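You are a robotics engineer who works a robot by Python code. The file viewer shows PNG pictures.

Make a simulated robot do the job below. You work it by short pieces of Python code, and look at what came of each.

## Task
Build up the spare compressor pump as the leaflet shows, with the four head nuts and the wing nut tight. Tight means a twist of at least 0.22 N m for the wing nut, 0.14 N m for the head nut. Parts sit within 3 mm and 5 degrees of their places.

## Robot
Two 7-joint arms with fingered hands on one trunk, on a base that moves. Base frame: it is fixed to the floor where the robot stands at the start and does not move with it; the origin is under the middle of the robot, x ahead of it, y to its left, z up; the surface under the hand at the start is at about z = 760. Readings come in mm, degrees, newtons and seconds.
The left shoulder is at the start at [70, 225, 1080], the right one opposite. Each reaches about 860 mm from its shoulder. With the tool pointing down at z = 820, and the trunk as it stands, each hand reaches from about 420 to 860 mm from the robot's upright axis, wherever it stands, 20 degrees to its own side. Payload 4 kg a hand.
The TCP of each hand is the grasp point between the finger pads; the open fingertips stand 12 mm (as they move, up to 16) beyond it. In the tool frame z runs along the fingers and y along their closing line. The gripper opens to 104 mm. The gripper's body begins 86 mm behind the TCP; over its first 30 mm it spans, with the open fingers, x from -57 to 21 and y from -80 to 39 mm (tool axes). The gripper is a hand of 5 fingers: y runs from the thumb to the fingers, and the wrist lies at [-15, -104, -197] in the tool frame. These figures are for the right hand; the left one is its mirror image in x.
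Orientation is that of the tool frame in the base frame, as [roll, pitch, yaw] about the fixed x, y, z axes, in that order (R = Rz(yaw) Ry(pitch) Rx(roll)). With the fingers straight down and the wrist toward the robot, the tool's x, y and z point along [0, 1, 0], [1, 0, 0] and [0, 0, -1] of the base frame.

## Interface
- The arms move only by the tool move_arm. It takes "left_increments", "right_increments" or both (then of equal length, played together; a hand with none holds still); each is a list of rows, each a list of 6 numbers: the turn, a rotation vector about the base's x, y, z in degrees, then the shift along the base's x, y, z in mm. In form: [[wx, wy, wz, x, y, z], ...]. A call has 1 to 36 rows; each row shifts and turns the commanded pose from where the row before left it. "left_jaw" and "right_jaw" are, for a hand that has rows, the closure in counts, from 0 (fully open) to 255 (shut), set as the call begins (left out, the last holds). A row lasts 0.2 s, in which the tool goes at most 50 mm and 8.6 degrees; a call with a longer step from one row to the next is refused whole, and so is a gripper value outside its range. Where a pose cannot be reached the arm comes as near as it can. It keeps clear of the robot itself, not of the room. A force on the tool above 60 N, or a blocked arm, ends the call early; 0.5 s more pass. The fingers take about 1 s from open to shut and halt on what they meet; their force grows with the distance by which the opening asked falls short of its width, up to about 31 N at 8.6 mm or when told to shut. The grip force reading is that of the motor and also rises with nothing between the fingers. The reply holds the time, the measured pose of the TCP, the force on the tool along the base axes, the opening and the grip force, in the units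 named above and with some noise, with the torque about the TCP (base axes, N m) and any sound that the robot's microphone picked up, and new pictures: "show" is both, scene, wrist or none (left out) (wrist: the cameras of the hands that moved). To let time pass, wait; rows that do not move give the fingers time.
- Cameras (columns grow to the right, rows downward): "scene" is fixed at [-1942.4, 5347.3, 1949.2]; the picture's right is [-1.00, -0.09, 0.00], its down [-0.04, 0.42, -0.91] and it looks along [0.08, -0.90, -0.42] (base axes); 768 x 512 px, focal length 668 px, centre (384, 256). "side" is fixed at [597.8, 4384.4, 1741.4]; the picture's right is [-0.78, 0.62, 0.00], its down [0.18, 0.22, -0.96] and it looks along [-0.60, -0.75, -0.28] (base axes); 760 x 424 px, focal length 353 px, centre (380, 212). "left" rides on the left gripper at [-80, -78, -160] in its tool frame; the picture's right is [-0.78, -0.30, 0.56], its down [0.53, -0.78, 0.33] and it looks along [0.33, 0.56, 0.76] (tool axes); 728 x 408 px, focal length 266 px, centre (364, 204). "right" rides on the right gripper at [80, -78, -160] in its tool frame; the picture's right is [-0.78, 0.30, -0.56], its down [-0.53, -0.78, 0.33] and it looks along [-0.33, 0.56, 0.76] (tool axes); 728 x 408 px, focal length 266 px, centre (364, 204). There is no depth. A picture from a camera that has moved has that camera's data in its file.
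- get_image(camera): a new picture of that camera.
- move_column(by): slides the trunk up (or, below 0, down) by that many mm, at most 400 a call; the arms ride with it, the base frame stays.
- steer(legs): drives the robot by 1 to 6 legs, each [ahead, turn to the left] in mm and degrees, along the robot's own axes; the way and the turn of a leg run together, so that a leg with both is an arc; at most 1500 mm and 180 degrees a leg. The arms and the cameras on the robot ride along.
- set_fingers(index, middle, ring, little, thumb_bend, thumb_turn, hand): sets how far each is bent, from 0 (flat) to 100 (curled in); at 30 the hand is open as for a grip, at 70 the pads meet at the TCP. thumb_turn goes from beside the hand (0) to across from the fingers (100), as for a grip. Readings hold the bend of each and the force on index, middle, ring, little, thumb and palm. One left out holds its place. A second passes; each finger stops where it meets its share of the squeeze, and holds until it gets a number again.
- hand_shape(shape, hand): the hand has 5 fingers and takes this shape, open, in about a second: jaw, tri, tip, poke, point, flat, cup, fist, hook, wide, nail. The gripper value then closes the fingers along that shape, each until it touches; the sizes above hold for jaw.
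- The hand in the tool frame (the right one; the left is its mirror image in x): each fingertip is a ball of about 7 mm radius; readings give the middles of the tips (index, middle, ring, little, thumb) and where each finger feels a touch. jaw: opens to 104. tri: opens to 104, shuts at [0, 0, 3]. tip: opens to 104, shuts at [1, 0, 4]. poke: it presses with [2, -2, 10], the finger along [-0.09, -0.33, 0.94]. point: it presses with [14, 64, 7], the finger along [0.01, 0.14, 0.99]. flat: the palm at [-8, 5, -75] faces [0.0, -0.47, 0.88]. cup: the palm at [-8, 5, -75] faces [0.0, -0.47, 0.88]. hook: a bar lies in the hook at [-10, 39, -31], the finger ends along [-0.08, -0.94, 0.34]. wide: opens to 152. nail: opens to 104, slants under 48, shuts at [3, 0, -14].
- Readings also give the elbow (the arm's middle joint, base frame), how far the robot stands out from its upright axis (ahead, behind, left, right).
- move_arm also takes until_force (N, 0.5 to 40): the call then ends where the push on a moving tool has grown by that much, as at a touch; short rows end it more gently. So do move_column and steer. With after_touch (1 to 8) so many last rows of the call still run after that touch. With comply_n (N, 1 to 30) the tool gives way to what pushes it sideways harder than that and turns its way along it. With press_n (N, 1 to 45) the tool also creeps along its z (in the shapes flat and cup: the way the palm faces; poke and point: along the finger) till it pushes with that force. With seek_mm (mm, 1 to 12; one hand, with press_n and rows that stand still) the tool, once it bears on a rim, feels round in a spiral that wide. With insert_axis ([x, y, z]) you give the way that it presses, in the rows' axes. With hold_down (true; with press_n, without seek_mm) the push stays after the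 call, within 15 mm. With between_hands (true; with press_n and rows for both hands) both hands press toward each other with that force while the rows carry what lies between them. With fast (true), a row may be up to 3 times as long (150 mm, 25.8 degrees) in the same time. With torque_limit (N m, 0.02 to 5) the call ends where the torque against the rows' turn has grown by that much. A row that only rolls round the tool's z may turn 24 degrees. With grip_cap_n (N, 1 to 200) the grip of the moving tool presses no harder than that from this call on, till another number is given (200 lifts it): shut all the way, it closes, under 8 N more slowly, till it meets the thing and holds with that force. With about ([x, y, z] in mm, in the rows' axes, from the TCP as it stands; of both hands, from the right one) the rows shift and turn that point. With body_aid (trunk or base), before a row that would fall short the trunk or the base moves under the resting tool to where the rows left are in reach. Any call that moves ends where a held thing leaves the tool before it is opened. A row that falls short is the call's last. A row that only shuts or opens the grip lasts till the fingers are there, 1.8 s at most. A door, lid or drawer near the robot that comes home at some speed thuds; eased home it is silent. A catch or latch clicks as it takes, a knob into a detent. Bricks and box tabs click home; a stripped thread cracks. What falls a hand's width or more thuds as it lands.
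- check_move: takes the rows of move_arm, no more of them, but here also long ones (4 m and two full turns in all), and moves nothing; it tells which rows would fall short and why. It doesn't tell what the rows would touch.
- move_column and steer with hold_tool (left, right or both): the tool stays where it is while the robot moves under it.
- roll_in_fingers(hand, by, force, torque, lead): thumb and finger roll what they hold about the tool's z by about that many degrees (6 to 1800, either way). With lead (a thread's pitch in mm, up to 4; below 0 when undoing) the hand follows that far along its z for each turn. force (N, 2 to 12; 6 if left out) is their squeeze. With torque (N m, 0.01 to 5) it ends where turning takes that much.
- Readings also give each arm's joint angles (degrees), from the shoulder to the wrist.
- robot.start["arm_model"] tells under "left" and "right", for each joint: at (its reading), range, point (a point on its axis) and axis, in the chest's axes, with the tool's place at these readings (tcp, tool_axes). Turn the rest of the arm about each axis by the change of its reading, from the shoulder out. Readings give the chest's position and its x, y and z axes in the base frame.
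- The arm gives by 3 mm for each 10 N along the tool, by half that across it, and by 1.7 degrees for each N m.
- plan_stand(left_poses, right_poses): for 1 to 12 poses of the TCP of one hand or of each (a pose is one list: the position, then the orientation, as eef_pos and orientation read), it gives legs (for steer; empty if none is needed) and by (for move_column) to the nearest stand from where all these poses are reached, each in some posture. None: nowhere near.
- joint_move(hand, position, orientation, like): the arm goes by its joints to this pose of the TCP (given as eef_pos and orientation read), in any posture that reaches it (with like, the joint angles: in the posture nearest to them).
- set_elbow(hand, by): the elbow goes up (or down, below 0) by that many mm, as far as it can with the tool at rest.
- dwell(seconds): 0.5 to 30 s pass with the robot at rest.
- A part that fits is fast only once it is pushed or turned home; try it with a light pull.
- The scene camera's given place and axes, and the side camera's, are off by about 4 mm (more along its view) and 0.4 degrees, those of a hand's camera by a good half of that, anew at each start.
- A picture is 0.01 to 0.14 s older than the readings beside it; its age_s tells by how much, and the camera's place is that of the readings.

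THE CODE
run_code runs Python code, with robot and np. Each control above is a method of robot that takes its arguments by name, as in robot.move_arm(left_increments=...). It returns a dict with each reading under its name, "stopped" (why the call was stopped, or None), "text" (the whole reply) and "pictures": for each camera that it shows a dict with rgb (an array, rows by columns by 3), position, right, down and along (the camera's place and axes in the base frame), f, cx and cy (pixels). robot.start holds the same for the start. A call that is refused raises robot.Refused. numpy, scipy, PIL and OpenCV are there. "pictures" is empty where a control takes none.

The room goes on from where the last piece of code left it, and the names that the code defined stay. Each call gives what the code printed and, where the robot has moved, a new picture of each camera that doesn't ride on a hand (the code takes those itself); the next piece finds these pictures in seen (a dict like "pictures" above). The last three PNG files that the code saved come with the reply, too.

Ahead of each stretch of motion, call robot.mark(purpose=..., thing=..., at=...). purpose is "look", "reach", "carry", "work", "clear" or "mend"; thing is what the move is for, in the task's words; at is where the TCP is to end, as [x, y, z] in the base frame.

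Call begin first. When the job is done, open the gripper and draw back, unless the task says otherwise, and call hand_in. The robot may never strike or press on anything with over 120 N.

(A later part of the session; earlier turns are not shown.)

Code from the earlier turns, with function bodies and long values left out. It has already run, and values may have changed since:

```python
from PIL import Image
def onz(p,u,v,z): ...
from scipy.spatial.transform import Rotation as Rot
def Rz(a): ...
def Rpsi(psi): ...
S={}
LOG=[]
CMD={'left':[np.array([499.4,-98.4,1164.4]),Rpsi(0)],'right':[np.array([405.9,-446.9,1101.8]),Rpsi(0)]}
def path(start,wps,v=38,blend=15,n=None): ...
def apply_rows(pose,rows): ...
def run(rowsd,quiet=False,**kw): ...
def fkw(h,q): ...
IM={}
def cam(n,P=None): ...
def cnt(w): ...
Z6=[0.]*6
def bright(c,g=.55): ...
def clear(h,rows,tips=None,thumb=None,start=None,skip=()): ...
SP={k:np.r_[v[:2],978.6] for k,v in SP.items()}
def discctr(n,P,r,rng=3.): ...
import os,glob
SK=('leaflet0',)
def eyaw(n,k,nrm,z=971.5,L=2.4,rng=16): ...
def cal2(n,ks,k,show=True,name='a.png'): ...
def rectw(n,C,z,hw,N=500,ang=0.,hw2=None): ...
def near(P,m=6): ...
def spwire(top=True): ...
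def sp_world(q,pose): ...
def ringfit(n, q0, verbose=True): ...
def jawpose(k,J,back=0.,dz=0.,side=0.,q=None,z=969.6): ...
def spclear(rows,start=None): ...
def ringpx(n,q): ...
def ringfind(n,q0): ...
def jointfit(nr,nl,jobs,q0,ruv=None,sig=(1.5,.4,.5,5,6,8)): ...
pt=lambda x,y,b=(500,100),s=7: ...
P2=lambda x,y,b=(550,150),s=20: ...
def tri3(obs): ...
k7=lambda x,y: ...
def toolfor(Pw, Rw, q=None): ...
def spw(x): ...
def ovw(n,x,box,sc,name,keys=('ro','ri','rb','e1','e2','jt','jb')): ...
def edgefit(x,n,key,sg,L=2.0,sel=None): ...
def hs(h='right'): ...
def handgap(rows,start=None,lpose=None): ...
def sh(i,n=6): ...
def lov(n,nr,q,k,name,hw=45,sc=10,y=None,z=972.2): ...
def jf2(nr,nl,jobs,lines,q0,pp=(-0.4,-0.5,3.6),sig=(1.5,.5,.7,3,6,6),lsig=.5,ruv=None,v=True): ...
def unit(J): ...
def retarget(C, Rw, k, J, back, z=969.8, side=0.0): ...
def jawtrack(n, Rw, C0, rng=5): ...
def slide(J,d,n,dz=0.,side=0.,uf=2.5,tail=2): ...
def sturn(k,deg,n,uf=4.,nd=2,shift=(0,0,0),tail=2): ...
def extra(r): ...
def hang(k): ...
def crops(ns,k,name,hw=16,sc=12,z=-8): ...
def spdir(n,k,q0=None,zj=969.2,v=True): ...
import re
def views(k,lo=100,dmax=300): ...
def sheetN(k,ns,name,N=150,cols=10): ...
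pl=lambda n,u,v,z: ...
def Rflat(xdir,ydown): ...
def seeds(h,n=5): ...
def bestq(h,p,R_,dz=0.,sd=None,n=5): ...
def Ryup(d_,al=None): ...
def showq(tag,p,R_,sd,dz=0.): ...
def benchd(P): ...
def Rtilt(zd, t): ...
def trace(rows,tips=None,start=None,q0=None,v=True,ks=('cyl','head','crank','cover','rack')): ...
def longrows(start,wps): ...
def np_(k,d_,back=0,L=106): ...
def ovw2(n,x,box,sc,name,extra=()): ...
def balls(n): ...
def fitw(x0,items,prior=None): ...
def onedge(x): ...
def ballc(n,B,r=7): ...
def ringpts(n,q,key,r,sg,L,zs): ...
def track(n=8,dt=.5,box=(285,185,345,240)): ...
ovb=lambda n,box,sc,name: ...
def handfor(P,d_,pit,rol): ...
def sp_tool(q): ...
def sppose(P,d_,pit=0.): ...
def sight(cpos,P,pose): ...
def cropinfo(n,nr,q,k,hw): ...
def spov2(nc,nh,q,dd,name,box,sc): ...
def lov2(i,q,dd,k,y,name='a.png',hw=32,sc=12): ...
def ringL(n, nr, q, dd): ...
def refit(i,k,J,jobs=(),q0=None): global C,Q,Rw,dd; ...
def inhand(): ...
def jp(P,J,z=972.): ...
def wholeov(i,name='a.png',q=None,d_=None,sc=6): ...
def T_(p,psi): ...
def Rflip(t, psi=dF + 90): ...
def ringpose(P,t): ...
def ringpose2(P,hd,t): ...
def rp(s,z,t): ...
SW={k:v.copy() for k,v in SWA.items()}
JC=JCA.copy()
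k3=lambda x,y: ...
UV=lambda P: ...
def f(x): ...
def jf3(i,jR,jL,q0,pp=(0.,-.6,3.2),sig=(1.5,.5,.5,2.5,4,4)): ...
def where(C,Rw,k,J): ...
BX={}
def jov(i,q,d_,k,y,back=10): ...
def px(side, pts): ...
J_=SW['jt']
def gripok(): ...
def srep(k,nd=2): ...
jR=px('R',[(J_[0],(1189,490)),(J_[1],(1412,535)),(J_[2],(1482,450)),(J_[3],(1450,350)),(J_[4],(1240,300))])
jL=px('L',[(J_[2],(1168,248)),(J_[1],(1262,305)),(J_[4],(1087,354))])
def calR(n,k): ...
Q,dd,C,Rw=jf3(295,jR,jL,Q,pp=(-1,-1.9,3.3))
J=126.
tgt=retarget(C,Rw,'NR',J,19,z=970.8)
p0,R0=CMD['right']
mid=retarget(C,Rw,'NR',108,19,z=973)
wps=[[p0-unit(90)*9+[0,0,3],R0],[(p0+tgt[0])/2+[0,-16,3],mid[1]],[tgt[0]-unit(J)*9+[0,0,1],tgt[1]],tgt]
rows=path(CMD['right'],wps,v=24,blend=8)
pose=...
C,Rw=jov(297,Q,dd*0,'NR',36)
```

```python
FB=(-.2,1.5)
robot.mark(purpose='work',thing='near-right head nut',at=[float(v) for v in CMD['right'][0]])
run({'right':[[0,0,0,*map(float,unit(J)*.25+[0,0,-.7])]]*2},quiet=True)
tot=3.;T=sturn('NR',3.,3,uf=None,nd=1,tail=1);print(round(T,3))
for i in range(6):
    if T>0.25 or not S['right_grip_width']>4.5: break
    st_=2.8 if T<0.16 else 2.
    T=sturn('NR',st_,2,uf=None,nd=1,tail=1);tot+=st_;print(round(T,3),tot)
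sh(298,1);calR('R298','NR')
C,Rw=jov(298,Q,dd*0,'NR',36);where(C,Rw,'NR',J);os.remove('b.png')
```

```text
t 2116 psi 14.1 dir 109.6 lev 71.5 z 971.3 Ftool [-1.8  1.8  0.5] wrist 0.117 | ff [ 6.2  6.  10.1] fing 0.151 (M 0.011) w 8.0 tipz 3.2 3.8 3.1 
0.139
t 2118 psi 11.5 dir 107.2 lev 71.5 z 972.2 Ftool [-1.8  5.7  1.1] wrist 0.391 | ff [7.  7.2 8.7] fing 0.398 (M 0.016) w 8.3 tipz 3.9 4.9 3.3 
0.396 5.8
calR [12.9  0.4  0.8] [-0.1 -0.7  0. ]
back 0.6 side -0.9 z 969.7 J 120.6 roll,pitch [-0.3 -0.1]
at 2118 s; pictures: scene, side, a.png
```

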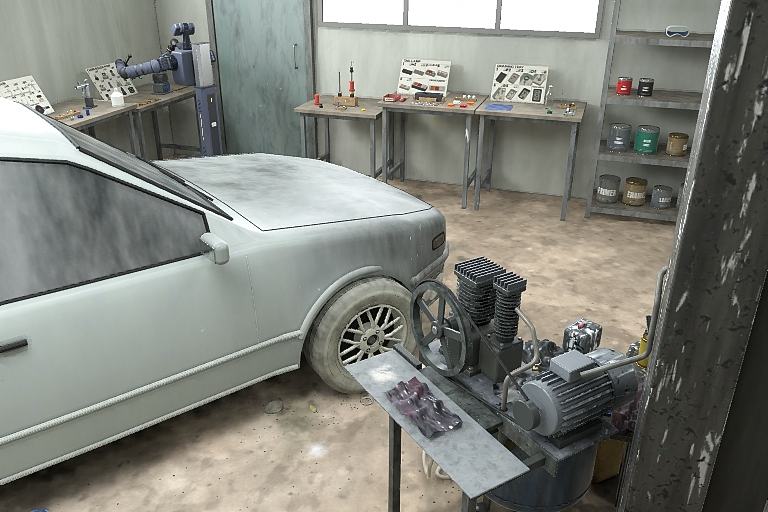

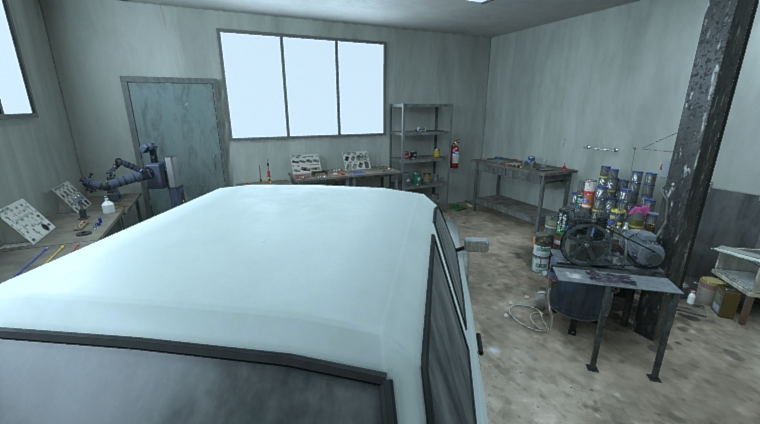

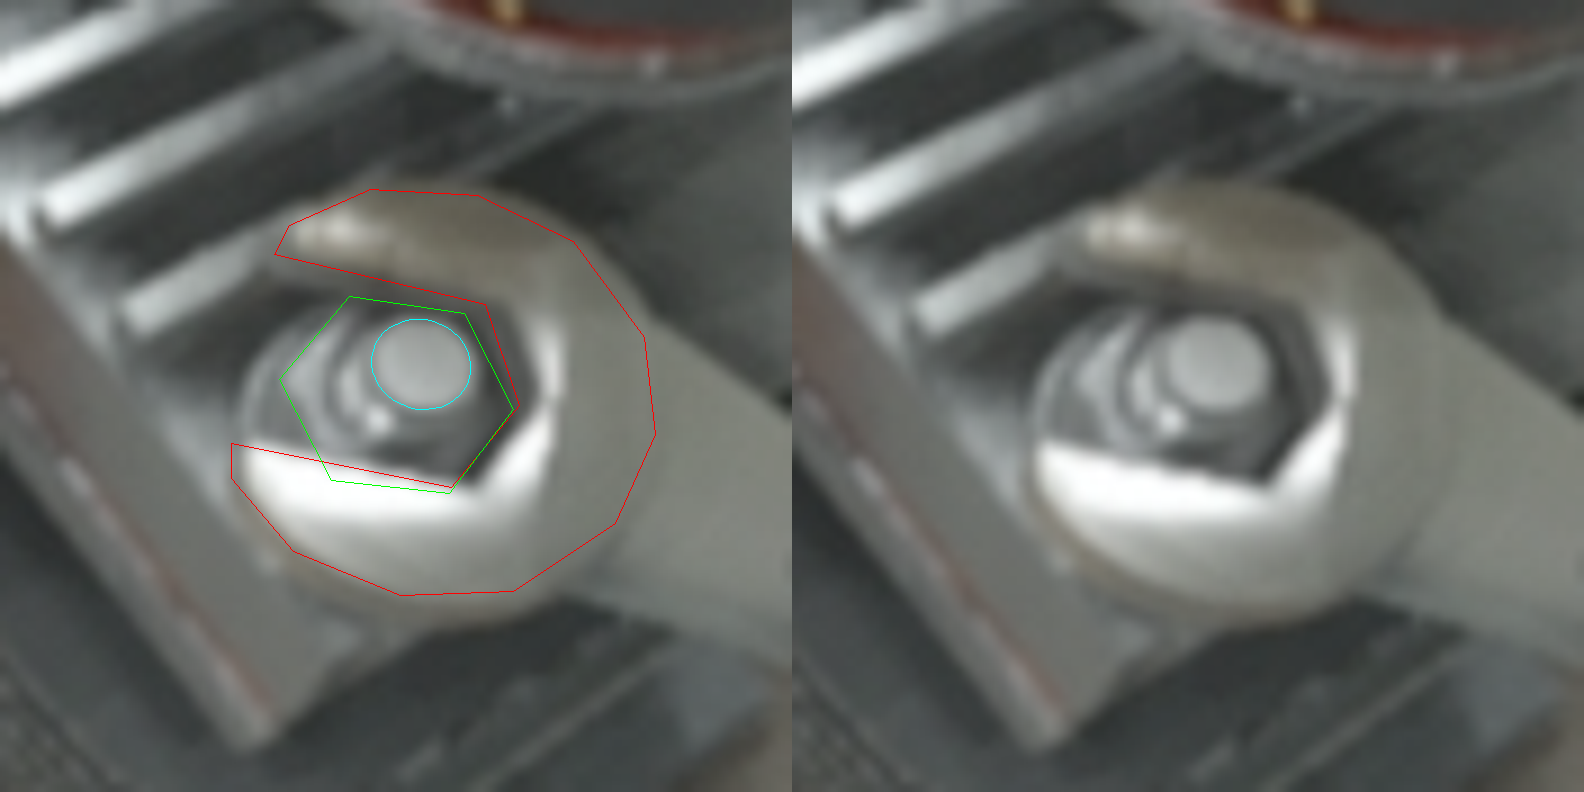

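```python
robot.mark(purpose='clear',thing='near-right head nut',at=[float(v) for v in CMD['right'][0]-unit(125)*21])
T=sturn('NR',-5.2,3,uf=None,nd=1,tail=1);print(round(T,3))
if T>0.07: T=sturn('NR',-1.,1,uf=None,nd=1,tail=1);print(round(T,3))
if T<-0.07: T=sturn('NR',1.,1,uf=None,nd=1,tail=1);print(round(T,3))
J=125.5
if abs(T)<0.08:
    r=slide(J,-4,4,uf=2.,tail=1)
    if not r['stopped'] and gripok(): r=slide(J,-17,8,uf=2.,tail=1)
sh(299,1);calR('R299','NR')
C,Rw=jov(299,Q,dd*0,'NR',35);where(C,Rw,'NR',J);os.remove('b.png')
print([ (l['time'],l.get('heard')) for l in LOG[-30:] if l.get('heard')])
```

```text
t 2121 psi 16.5 dir 110.9 lev 72.9 z 973.3 Ftool [-1.9 -0.6  0.7] wrist -0.052 | ff [ 5.8  5.2 11. ] fing -0.010 (M 0.008) w 8.6 tipz 4.0 4.0 2.6 
-0.025
None
2122.1 w 8.5 ff [5.5, 4.9, 0.0, 0.0, 10.5, 0.1] tips [[9.6, 9.5, 4.0], [-9.2, 9.5, 4.0], [0.3, -13.4, 2.6]] touch [[9.1, 4.4, 4.1], [-10.7, 4.8, 4.4], [-0.7, -8.5, 2.5]] F [-0.8, 0.2, -1.3] T [0.0, -0.02, 0.02] 
None
2124.3 w 8.5 ff [5.4, 5.0, 0.0, 0.0, 10.3, 0.0] tips [[9.1, 8.8, 3.2], [-9.2, 9.5, 4.0], [-0.5, -14.6, 1.5]] touch [[9.2, 5.3, 4.4], [-10.1, 5.2, 3.6], [-0.7, -9.7, 3.0]] F [0.0, 0.3, 0.3] T [0.02, 0.01, 0.0] 
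calR [10.7  0.6  2.6] [0.5 0.1 0. ]
back 20.4 side -0.5 z 969.3 J 125.6 roll,pitch [-0.3 -0.2]
[]
at 2125 s; pictures: scene, side, a.png
```

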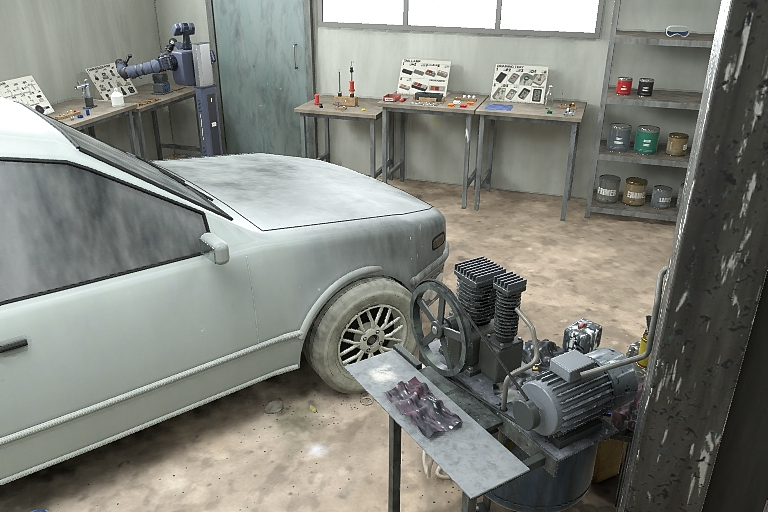

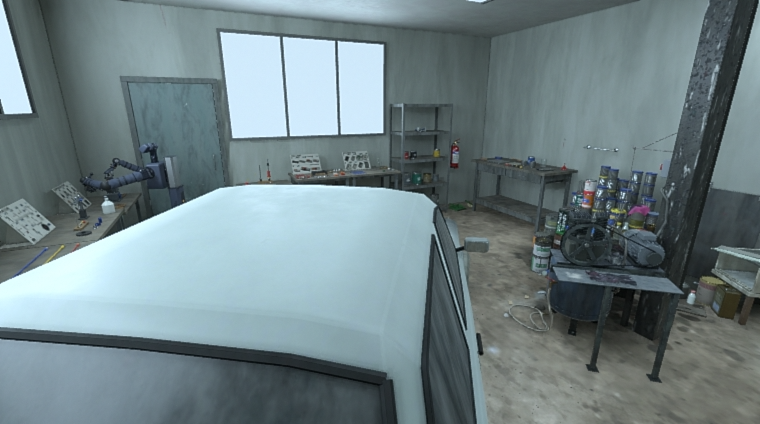

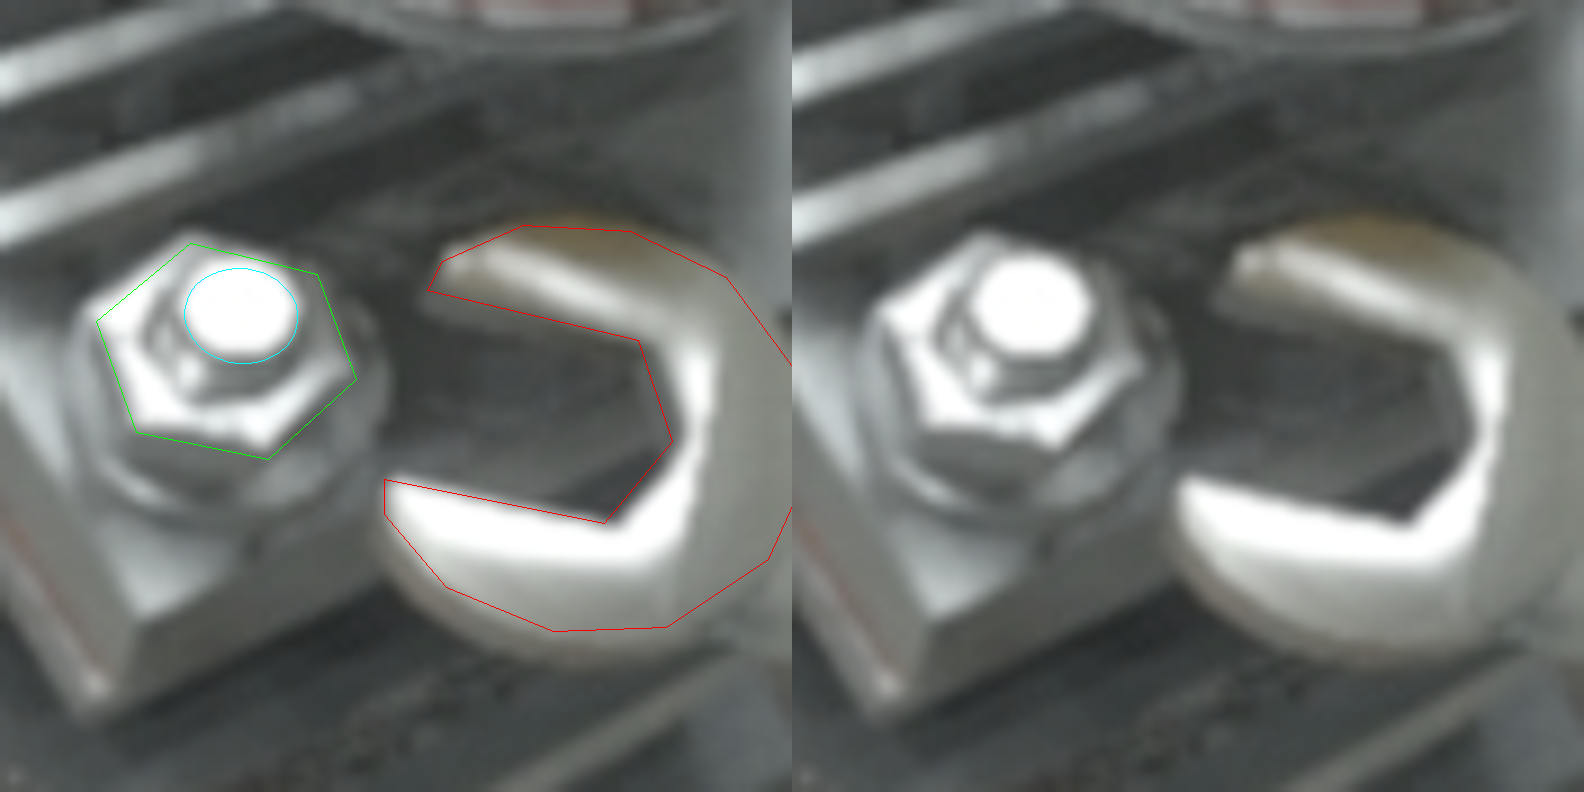

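```python
def sp_at(P,hd): return toolfor(np.array(P,float),Rz(hd))
p0,R0=CMD['right']
wpsH=[[p0-unit(J)*16+[0,0,2],R0],sp_at([500,-555,925],112),sp_at([425,-548,825],125),sp_at([390,-530,800],160),sp_at([384,-522,796],200),sp_at([379,-506,792],232),sp_at([376.5,-495,783],247)]
rowsH=path(CMD['right'],wpsH,v=30,blend=16);print(len(rowsH));clear('right',rowsH,skip=SK);spclear(rowsH)
t_=robot.check_move(right_increments=rowsH[:36])['text'];print(t_[:500])
_=trace(rowsH,v=False)
for t in _[::3]+[_[-1]]:
    p_,R_,pts=fkw('right',t[6]);print(*t,'el',np.round(pts[3]),'wr',np.round(pts[5]))
```

```text
31
right {'studs': (29, 30, [-15, -104, -197]), 'crank': (40, 30, [-15, -50, -130]), 'table': (12, 30, [-9, 10, 4]), 'cyl': (23, 30, [-15, -64, -147]), 'head': (23, 30, [-15, -104, -197]), 'filter': (46, 30, [-15, -104, -197]), 'cstud': (69, 30, [-15, -104, -197]), 'disc': (44, 30, [-15, -104, -197]), 'cover': (44, 30, [-15, -104, -197])}
spanner {'studs': (11, 0), 'crank': (19, 23), 'table': (17, 30), 'cyl': (18, 2), 'head': (0, 0), 'filter': (20, 0), 'cstud': (40, 0), 'disc': (16, 0), 'cover': (28, 0)}
every row is in reach
right fingertips at the last pose, as now bent (base frame): [[363.0, -498.0, 782.0], [370.0, -481.0, 781.0], [391.0, -470.0, 851.0], [397.0, -461.0, 856.0], [388.0, -499.0, 783.0]]
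0 [ 543. -528.  971.] 197 46 0 33 [ 75.  38. -50.  80.  81. -82. -12.] el [ 175. -572. 1037.] wr [ 455. -575. 1172.]
3 [ 492. -552.  914.] 141 59 0 43 [ 72.  51. -60.  87.  91. -72. -19.] el [ 104. -594. 1035.] wr [ 406. -606. 1111.]
6 [ 438. -547.  844.] 70 52 0 49 [ 63.  59. -61.  93.  97. -66. -33.] el [  52. -597. 1019.] wr [ 361. -617. 1046.]
9 [ 412. -539.  818.] 45 45 0 44 [ 59.  59. -60.  91. 103. -71. -52.] el [  47. -594. 1008.] wr [ 356. -627. 1018.]
12 [ 395. -530.  807.] 33 51 0 37 [ 61.  57. -63.  88. 108. -78. -68.] el [  60. -594. 1008.] wr [ 369. -628. 1010.]
15 [ 388. -526.  802.] 29 49 0 31 [ 67.  55. -71.  84. 113. -84. -83.] el [  78. -595. 1020.] wr [ 386. -631. 1007.]
18 [ 385. -523.  801.] 27 47 0 26 [ 74.  51. -83.  80. 117. -89. -97.] el [ 107. -594. 1035.] wr [ 414. -619.  993.]
21 [ 382. -519.  799.] 25 51 0 21 [  81.   47.  -93.   78.  119.  -94. -111.] el [ 133. -590. 1056.] wr [ 438. -602.  997.]
24 [ 379. -511.  797.] 23 59 0 18 [  86.   43. -101.   78.  119.  -97. -123.] el [ 157. -584. 1073.] wr [ 458. -577.  997.]
27 [ 376. -503.  793.] 20 40 0 16 [  89.   40. -107.   80.  117.  -99. -134.] el [ 173. -578. 1084.] wr [ 468. -548.  991.]
30 [ 374. -495.  786.] 13 23 0 16 [  90.   38. -110.   83.  114.  -99. -141.] el [ 184. -574. 1087.] wr [ 471. -520.  983.]
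30 [ 374. -495.  786.] 13 23 0 16 [  90.   38. -110.   83.  114.  -99. -141.] el [ 184. -574. 1087.] wr [ 471. -520.  983.]
at 2128 s; pictures: scene, side
```

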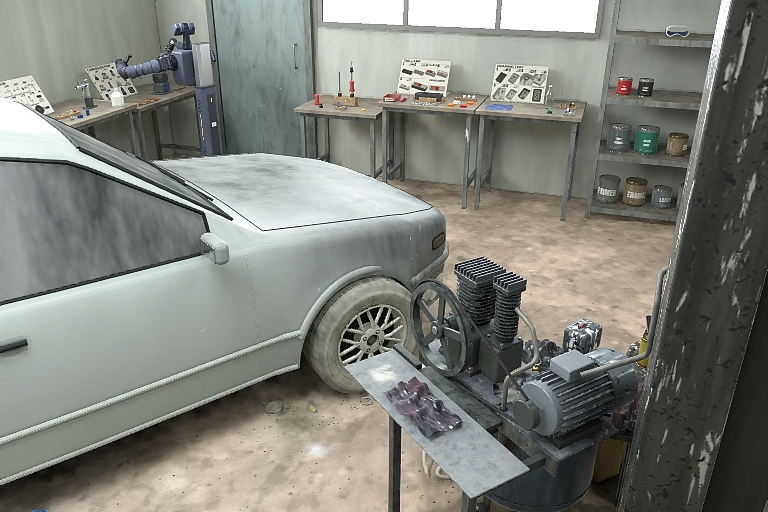

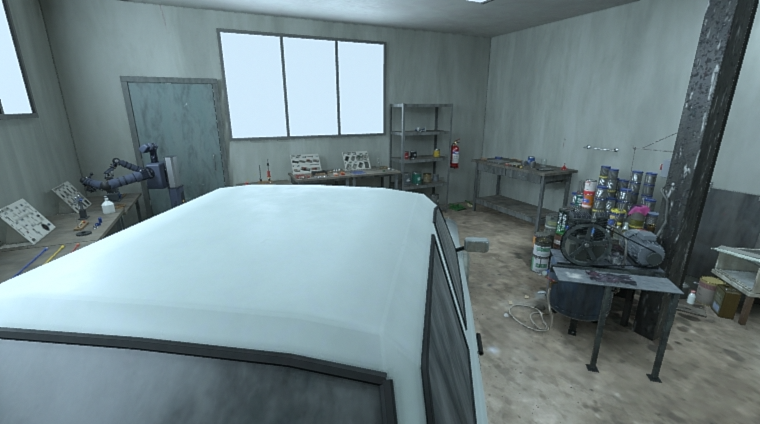

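```python
wpsH=[[p0-unit(J)*16+[0,0,4],R0],sp_at([500,-558,925],112),sp_at([425,-548,825],125),sp_at([390,-532,800],160),sp_at([383,-524,796],200),sp_at([378,-512,790],228),sp_at([374.5,-504,780],242)]
rowsH=path(CMD['right'],wpsH,v=31,blend=16);print(len(rowsH));clear('right',rowsH,skip=SK)
robot.mark(purpose='carry',thing='spanner, back to its place on the bench',at=[372.,-504.,773.])
r=run({'right':rowsH});hs()
if gripok():
    r=run({'right':[[0,0,0,0,0,z] for z in (-2.5,-2.5,-2,-1.5,-1.2,-1,-1,-1)]},until_force=2.);hs()
```

```text
30
right {'studs': (46, 29, [-15, -104, -197]), 'crank': (45, 9, [9, 45, -37]), 'table': (9, 29, [-9, 10, 4]), 'cyl': (36, 29, [-15, -64, -147]), 'head': (40, 29, [-15, -104, -197]), 'filter': (63, 29, [-15, -104, -197]), 'disc': (61, 29, [-15, -104, -197]), 'cover': (61, 29, [-15, -104, -197])}
right t 2134.4 pos [372.4, -501.5, 781.5] cmd [ 372.1 -503.6  783.3] rpy [-179.1, -1.7, -121.4] F [0.3, 1.0, -0.1] T [0.05, 0.0, 0.02] 
  w 8.3 gf 11.9 [5.8, 5.7, 0.0, 0.1, 11.3, 0.1] q [79.2, 40.5, -92.7, 81.0, 106.8, -106.7, -135.4] el [163.2, -573.9, 1041.0] chest z 1091.9
2134.4 w 8.3 ff [5.8, 5.7, 0.0, 0.1, 11.3, 0.1] tips [[7.2, 9.2, 4.0], [-7.8, 10.0, 4.1], [-0.5, -14.6, 1.5]] touch [[8.3, 4.5, 4.2], [-9.3, 5.0, 4.6], [-0.6, -8.1, 2.9]] F [0.3, 1.0, -0.1] T [0.05, 0.0, 0.02] 
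STOPPED: stopped in row 8 (right hand): the force on the tool changed by as much as was asked; the commanded pose now lies on the row's line, as far along as the tool got
right t 2136.9 pos [373.5, -503.2, 771.2] cmd [ 373.5 -503.2  771.2] rpy [-179.2, -1.7, -121.5] F [-0.9, -0.1, 0.2] T [0.02, 0.02, -0.01] 
  w 8.2 gf 11.9 [5.9, 6.6, 0.0, 0.0, 11.4, 0.0] q [78.1, 40.0, -92.8, 80.1, 106.0, -106.0, -136.0] el [169.8, -574.7, 1032.5] chest z 1091.8
2136.9 w 8.2 ff [5.9, 6.6, 0.0, 0.0, 11.4, 0.0] tips [[7.2, 9.2, 4.0], [-8.2, 9.6, 3.4], [-0.5, -14.6, 1.5]] touch [[8.4, 5.0, 3.9], [-8.8, 6.6, 3.4], [-0.8, -9.2, 2.3]] F [-0.9, -0.1, 0.2] T [0.02, 0.02, -0.01]
at 2137 s; pictures: scene, side
```

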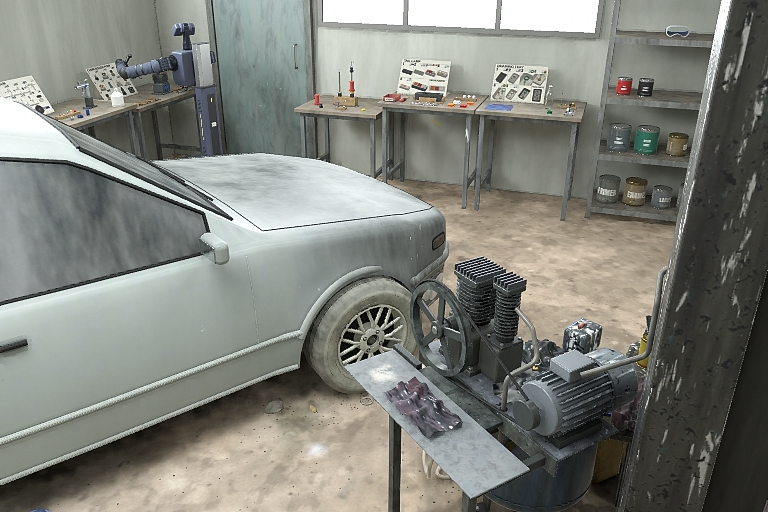

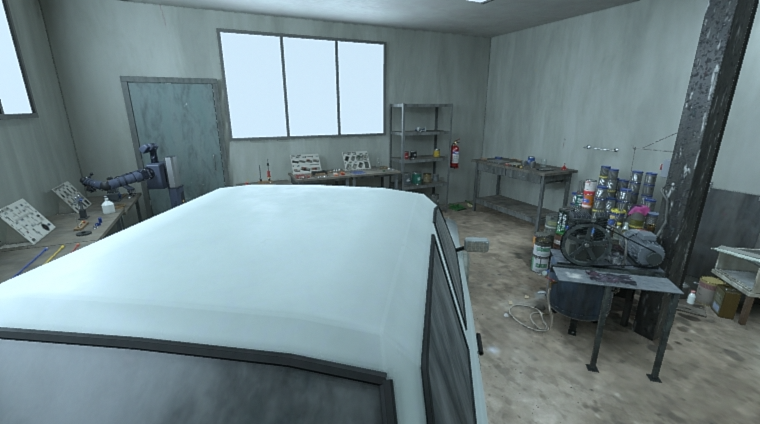

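```python
p0,R0=CMD['right'];endR=[np.array([335.,-470.,960.]),Rpsi(50)]
wpsE=[[p0+[0,0,26],R0],[np.array([350.,-510.,860.]),Rpsi(108)],endR]
rowsE=path(CMD['right'],wpsE,v=38,blend=14)
tipsW=[[9,30,4],[-9,30,4],[-25.3,-5.4,-65],[-35.7,-6,-70],[0,-32,3]]
print(len(rowsE));clear('right',rowsE,tips=tipsW,skip=SK);t_=robot.check_move(right_increments=rowsE)['text'][:60];print(t_)
robot.mark(purpose='clear',thing='spanner',at=[float(v) for v in endR[0]])
run({'right':[[0,0,0,0,0,.6]]+[Z6]*3},right_jaw=cnt(40),grip_cap_n=200,quiet=True);hs();print(S.get('heard'))
if 'every row' in t_:
    run({'right':rowsE+[Z6]});hs()
sh(300,6)
Image.fromarray(bright(cam('R300'),.8)['rgb']).resize((1456,816),Image.BICUBIC).save('a.png')
Image.fromarray(bright(cam('L300'),.8)['rgb']).resize((1456,816),Image.BICUBIC).save('b.png')
```

```text
17
right {'studs': (48, 0, [-15, -104, -197]), 'crank': (42, 0, [-15, -50, -130]), 'table': (3, 0, [0, -32, 3]), 'cyl': (36, 0, [-15, -64, -147]), 'head': (41, 0, [-15, -104, -197]), 'filter': (64, 0, [-15, -104, -197]), 'disc': (62, 0, [-15, -104, -197]), 'cover': (62, 0, [-15, -104, -197])}
every row is in reach
right fingertips at the last pose, as 
2141.3 w 40.4 ff [0.0, 0.0, 0.1, 0.0, 0.1, 0.1] tips [[9.2, 27.2, 4.3], [-8.5, 26.7, 3.8], [0.9, -28.2, 2.8]] touch None F [0.17, 0.06, -0.23] T [0.01, 0.03, 0.0] 
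None
right t 2145.4 pos [334.0, -468.9, 963.7] cmd [ 335.  -470.   960.6] rpy [-179.7, -0.2, 140.4] F [0.1, -0.1, 0.7] T [0.02, 0.01, -0.01] 
  w 40.5 gf 0.1 [0.0, 0.1, 0.0, 0.0, 0.0, 0.0] q [95.4, 74.8, -83.5, 115.5, 120.0, -71.5, -40.7] el [-24.9, -597.5, 1102.6] chest z 1092.3
2145.4 w 40.5 ff [0.0, 0.1, 0.0, 0.0, 0.0, 0.0] tips [[9.2, 27.2, 4.3], [-8.5, 26.7, 3.8], [0.9, -28.2, 2.8]] touch None F [0.1, -0.1, 0.7] T [0.02, 0.01, -0.01]
at 2150 s; pictures: scene, side, a.png, b.png
```

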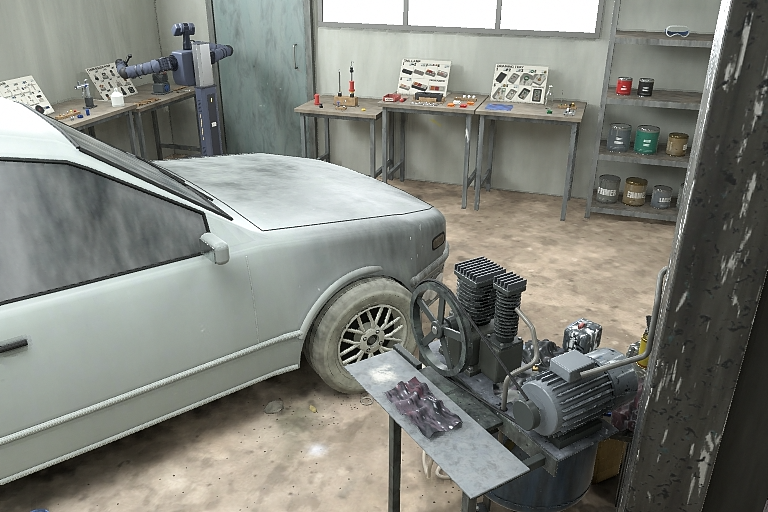

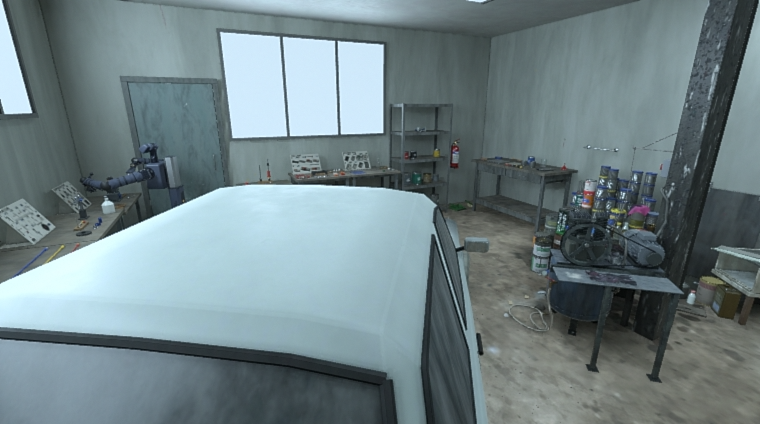

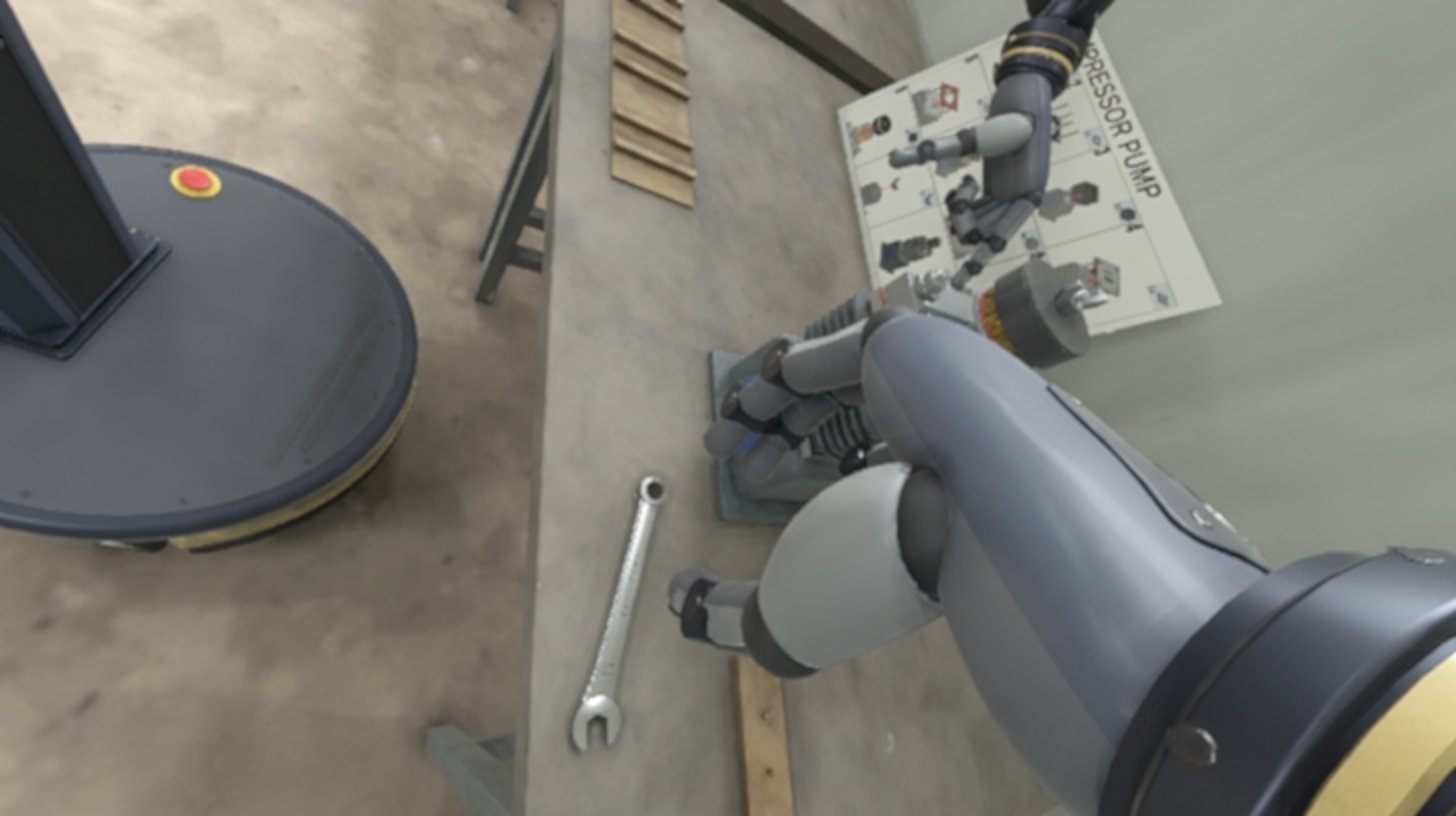

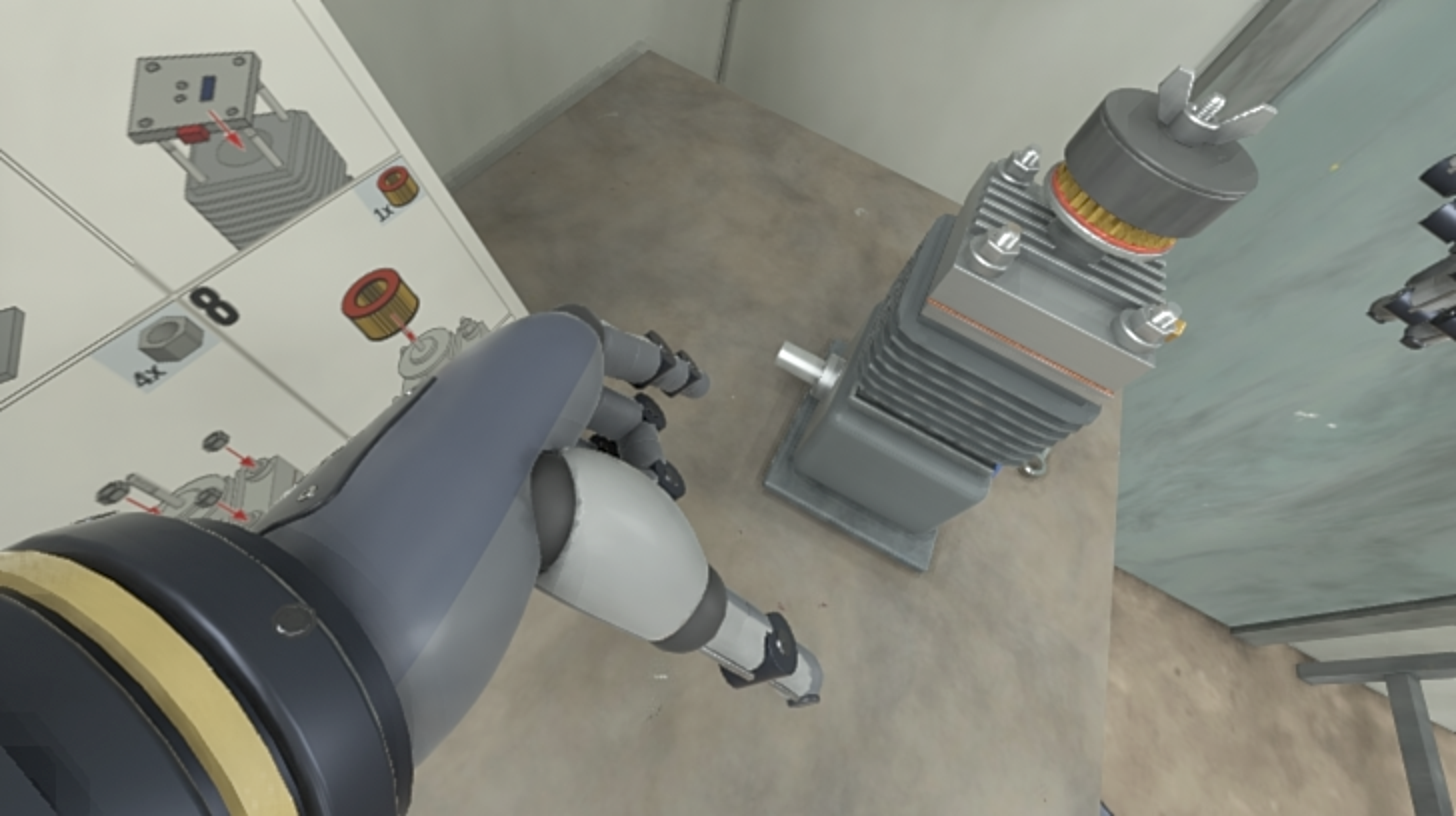

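```python
cr=cam('R300');rg=onz(cr,652/2,490/2,769);jw=onz(cr,597/2,724/2,766)
hd=np.degrees(np.arctan2(*(jw-rg)[1::-1]));print('ring',np.round(rg,1),'jaw',np.round(jw,1),'heading %.1f'%hd,'shift ring %.0f jaw %.0f'%(np.linalg.norm(rg[:2]-[404.6,-422.7]),np.linalg.norm(jw[:2]-np.array([404.6,-422.7])-151*unit(-112.4)[:2])))
old=[n for n in IM if n[0]=='R' and re.fullmatch(r'R2(1[3-9])',n)];print(old)
ims=[rectw('R300',(375,-498),766,105,1260,-112.4,32)]+[rectw(n,(375,-498),766,105,1260,-112.4,32) for n in ('R214','R205')]
W_=Image.new('RGB',(1260,sum(i.height for i in ims)));y=0
for i in ims: W_.paste(i,(0,y));y+=i.height
W_.save('a.png')
cal2('L300',('NL','FL','FR'),'FR',show=False)
for n in ('L290','L300'): print(n,'FR',np.round(eyaw(n,'FR',61)[0],1),'FL',np.round(eyaw(n,'FL',55)[0],1),'NL',np.round(eyaw(n,'NL',66)[0],1))
W_=Image.new('RGB',(1500,750))
for j,n in enumerate(('L290','L300')): W_.paste(Image.fromarray(bright(cam(n),.8)['rgb']).crop((455,20,655,220)).resize((750,750),Image.BICUBIC),(750*j,0))
W_.save('b.png')
print([(l['time'],l.get('heard')) for l in LOG if l.get('heard')])
```

```text
ring [ 413.1 -434.9  769. ] jaw [ 341.2 -566.   766. ] heading -118.7 shift ring 15 jaw 7
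['R213', 'R214', 'R215', 'R216', 'R217', 'R218', 'R219']
NL [ 7.7 -1.4  2. ] FL [ 6.3 -1.8  1.4] FR [ 2.1 -1.   1.8] res [-0.1 -0.3  0.5  0.3 -0.1 -0.2]
L300 stud top in tool [-170.8  101.7   61.1] cam corr [-0.6 -1.9  0.9 -0.   0.   0.1]
L290 FR 62.6 FL 56.0 NL 66.2
L300 FR 60.0 FL 56.1 NL 66.5
[(590.5, 'thud'), (1591.8, 'thud'), (1972.1, 'thud')]
at 2150 s; pictures: a.png, b.png
```

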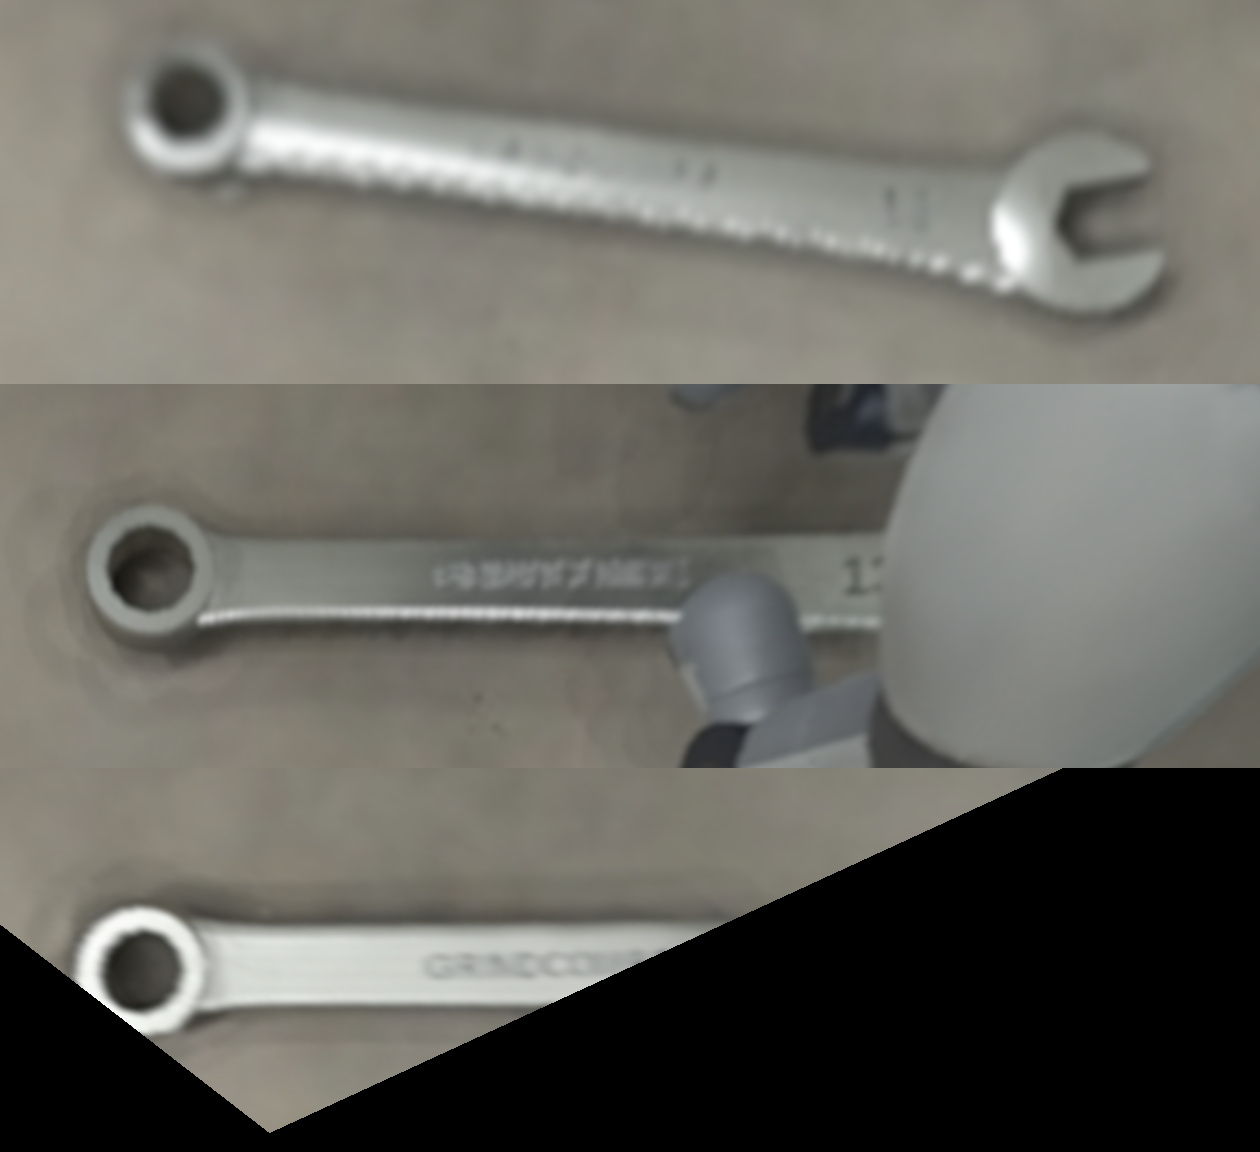

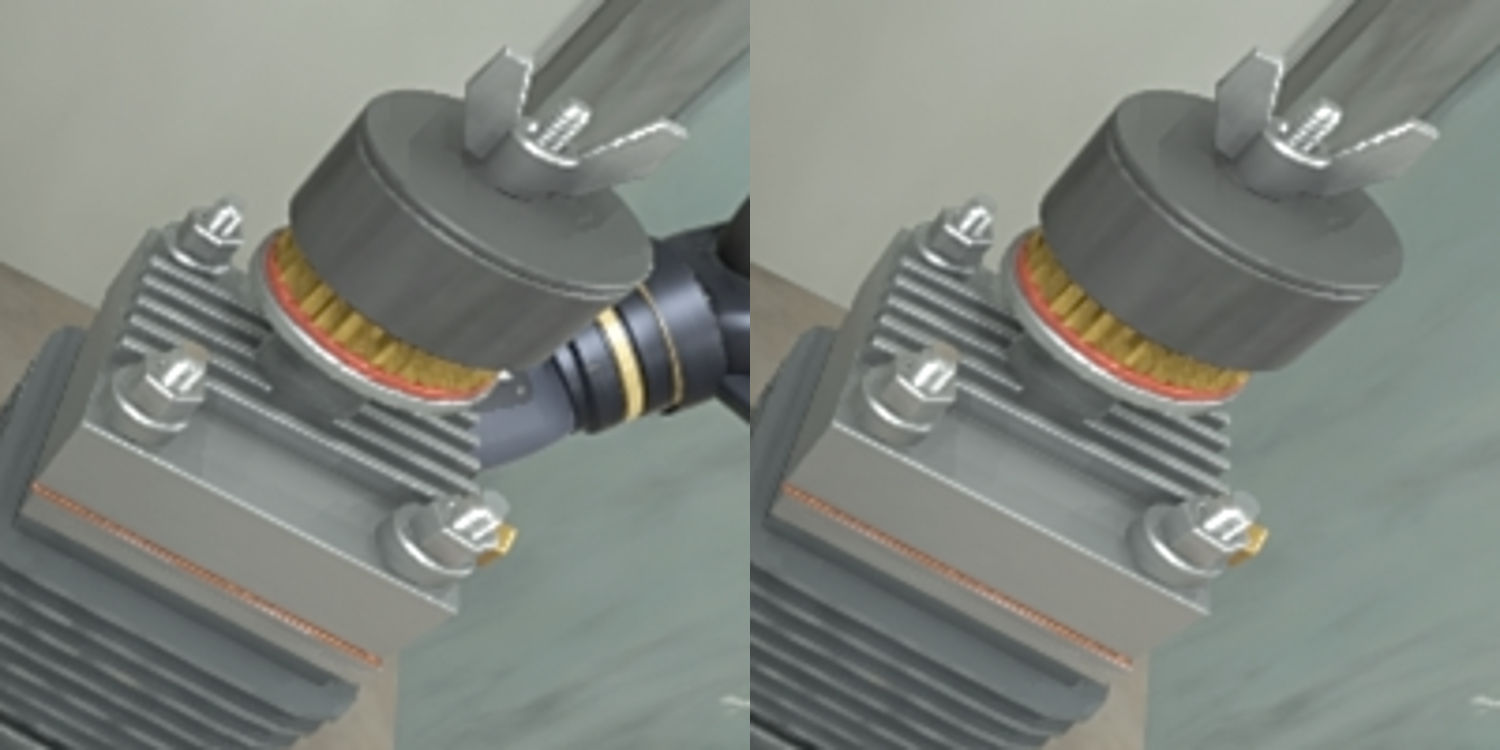

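```python
endL=[np.array([490.,-130.,960.]),Rz(40)@CMD['left'][1]]
rowsL=path(CMD['left'],[[np.array([610.,-200.,935.]),Rz(18)@CMD['left'][1]],endL],v=36,blend=30)
rowsR=path(CMD['right'],[[CMD['right'][0]+[-10,-15,10],CMD['right'][1]]],n=len(rowsL))
clear('left',rowsL,skip=SK);handgap([Z6],None,endL)
t_=robot.check_move(left_increments=rowsL,right_increments=rowsR)['text'];print(t_[:200])
if 'every row' in t_:
    robot.mark(purpose='clear',thing='compressor pump',at=[float(v) for v in endL[0]])
    run({'left':rowsL+[Z6],'right':rowsR+[Z6]},left_jaw=0,right_jaw=0)
sh(301,4)
Image.fromarray(bright(cam('L301'),.8)['rgb']).resize((1456,816),Image.BICUBIC).save('b.png')
Image.fromarray(bright(cam('R301'),.8)['rgb']).resize((1456,816),Image.BICUBIC).save('a.png')
print('max force seen',max(np.linalg.norm(l.get('right_contact_force') or [0]) for l in LOG),max(np.linalg.norm(l.get('left_contact_force') or [0]) for l in LOG))
```

```text
left {}
hands (306, 0, [-0.0, -59.0, 2.0], [9.0, 49.0, -36.0])
left hand would fall short: row 8, 9 (row 8: joint 4 at its end (1 is at the shoulder); short by 6.0 mm and 1.0 degrees; the last pose is in reach with the trunk moved by -100.0 mm; with body_aid the 
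max force seen 48.71847698768918 48.94844226326309
at 2155 s; pictures: scene, side, b.png, a.png
```

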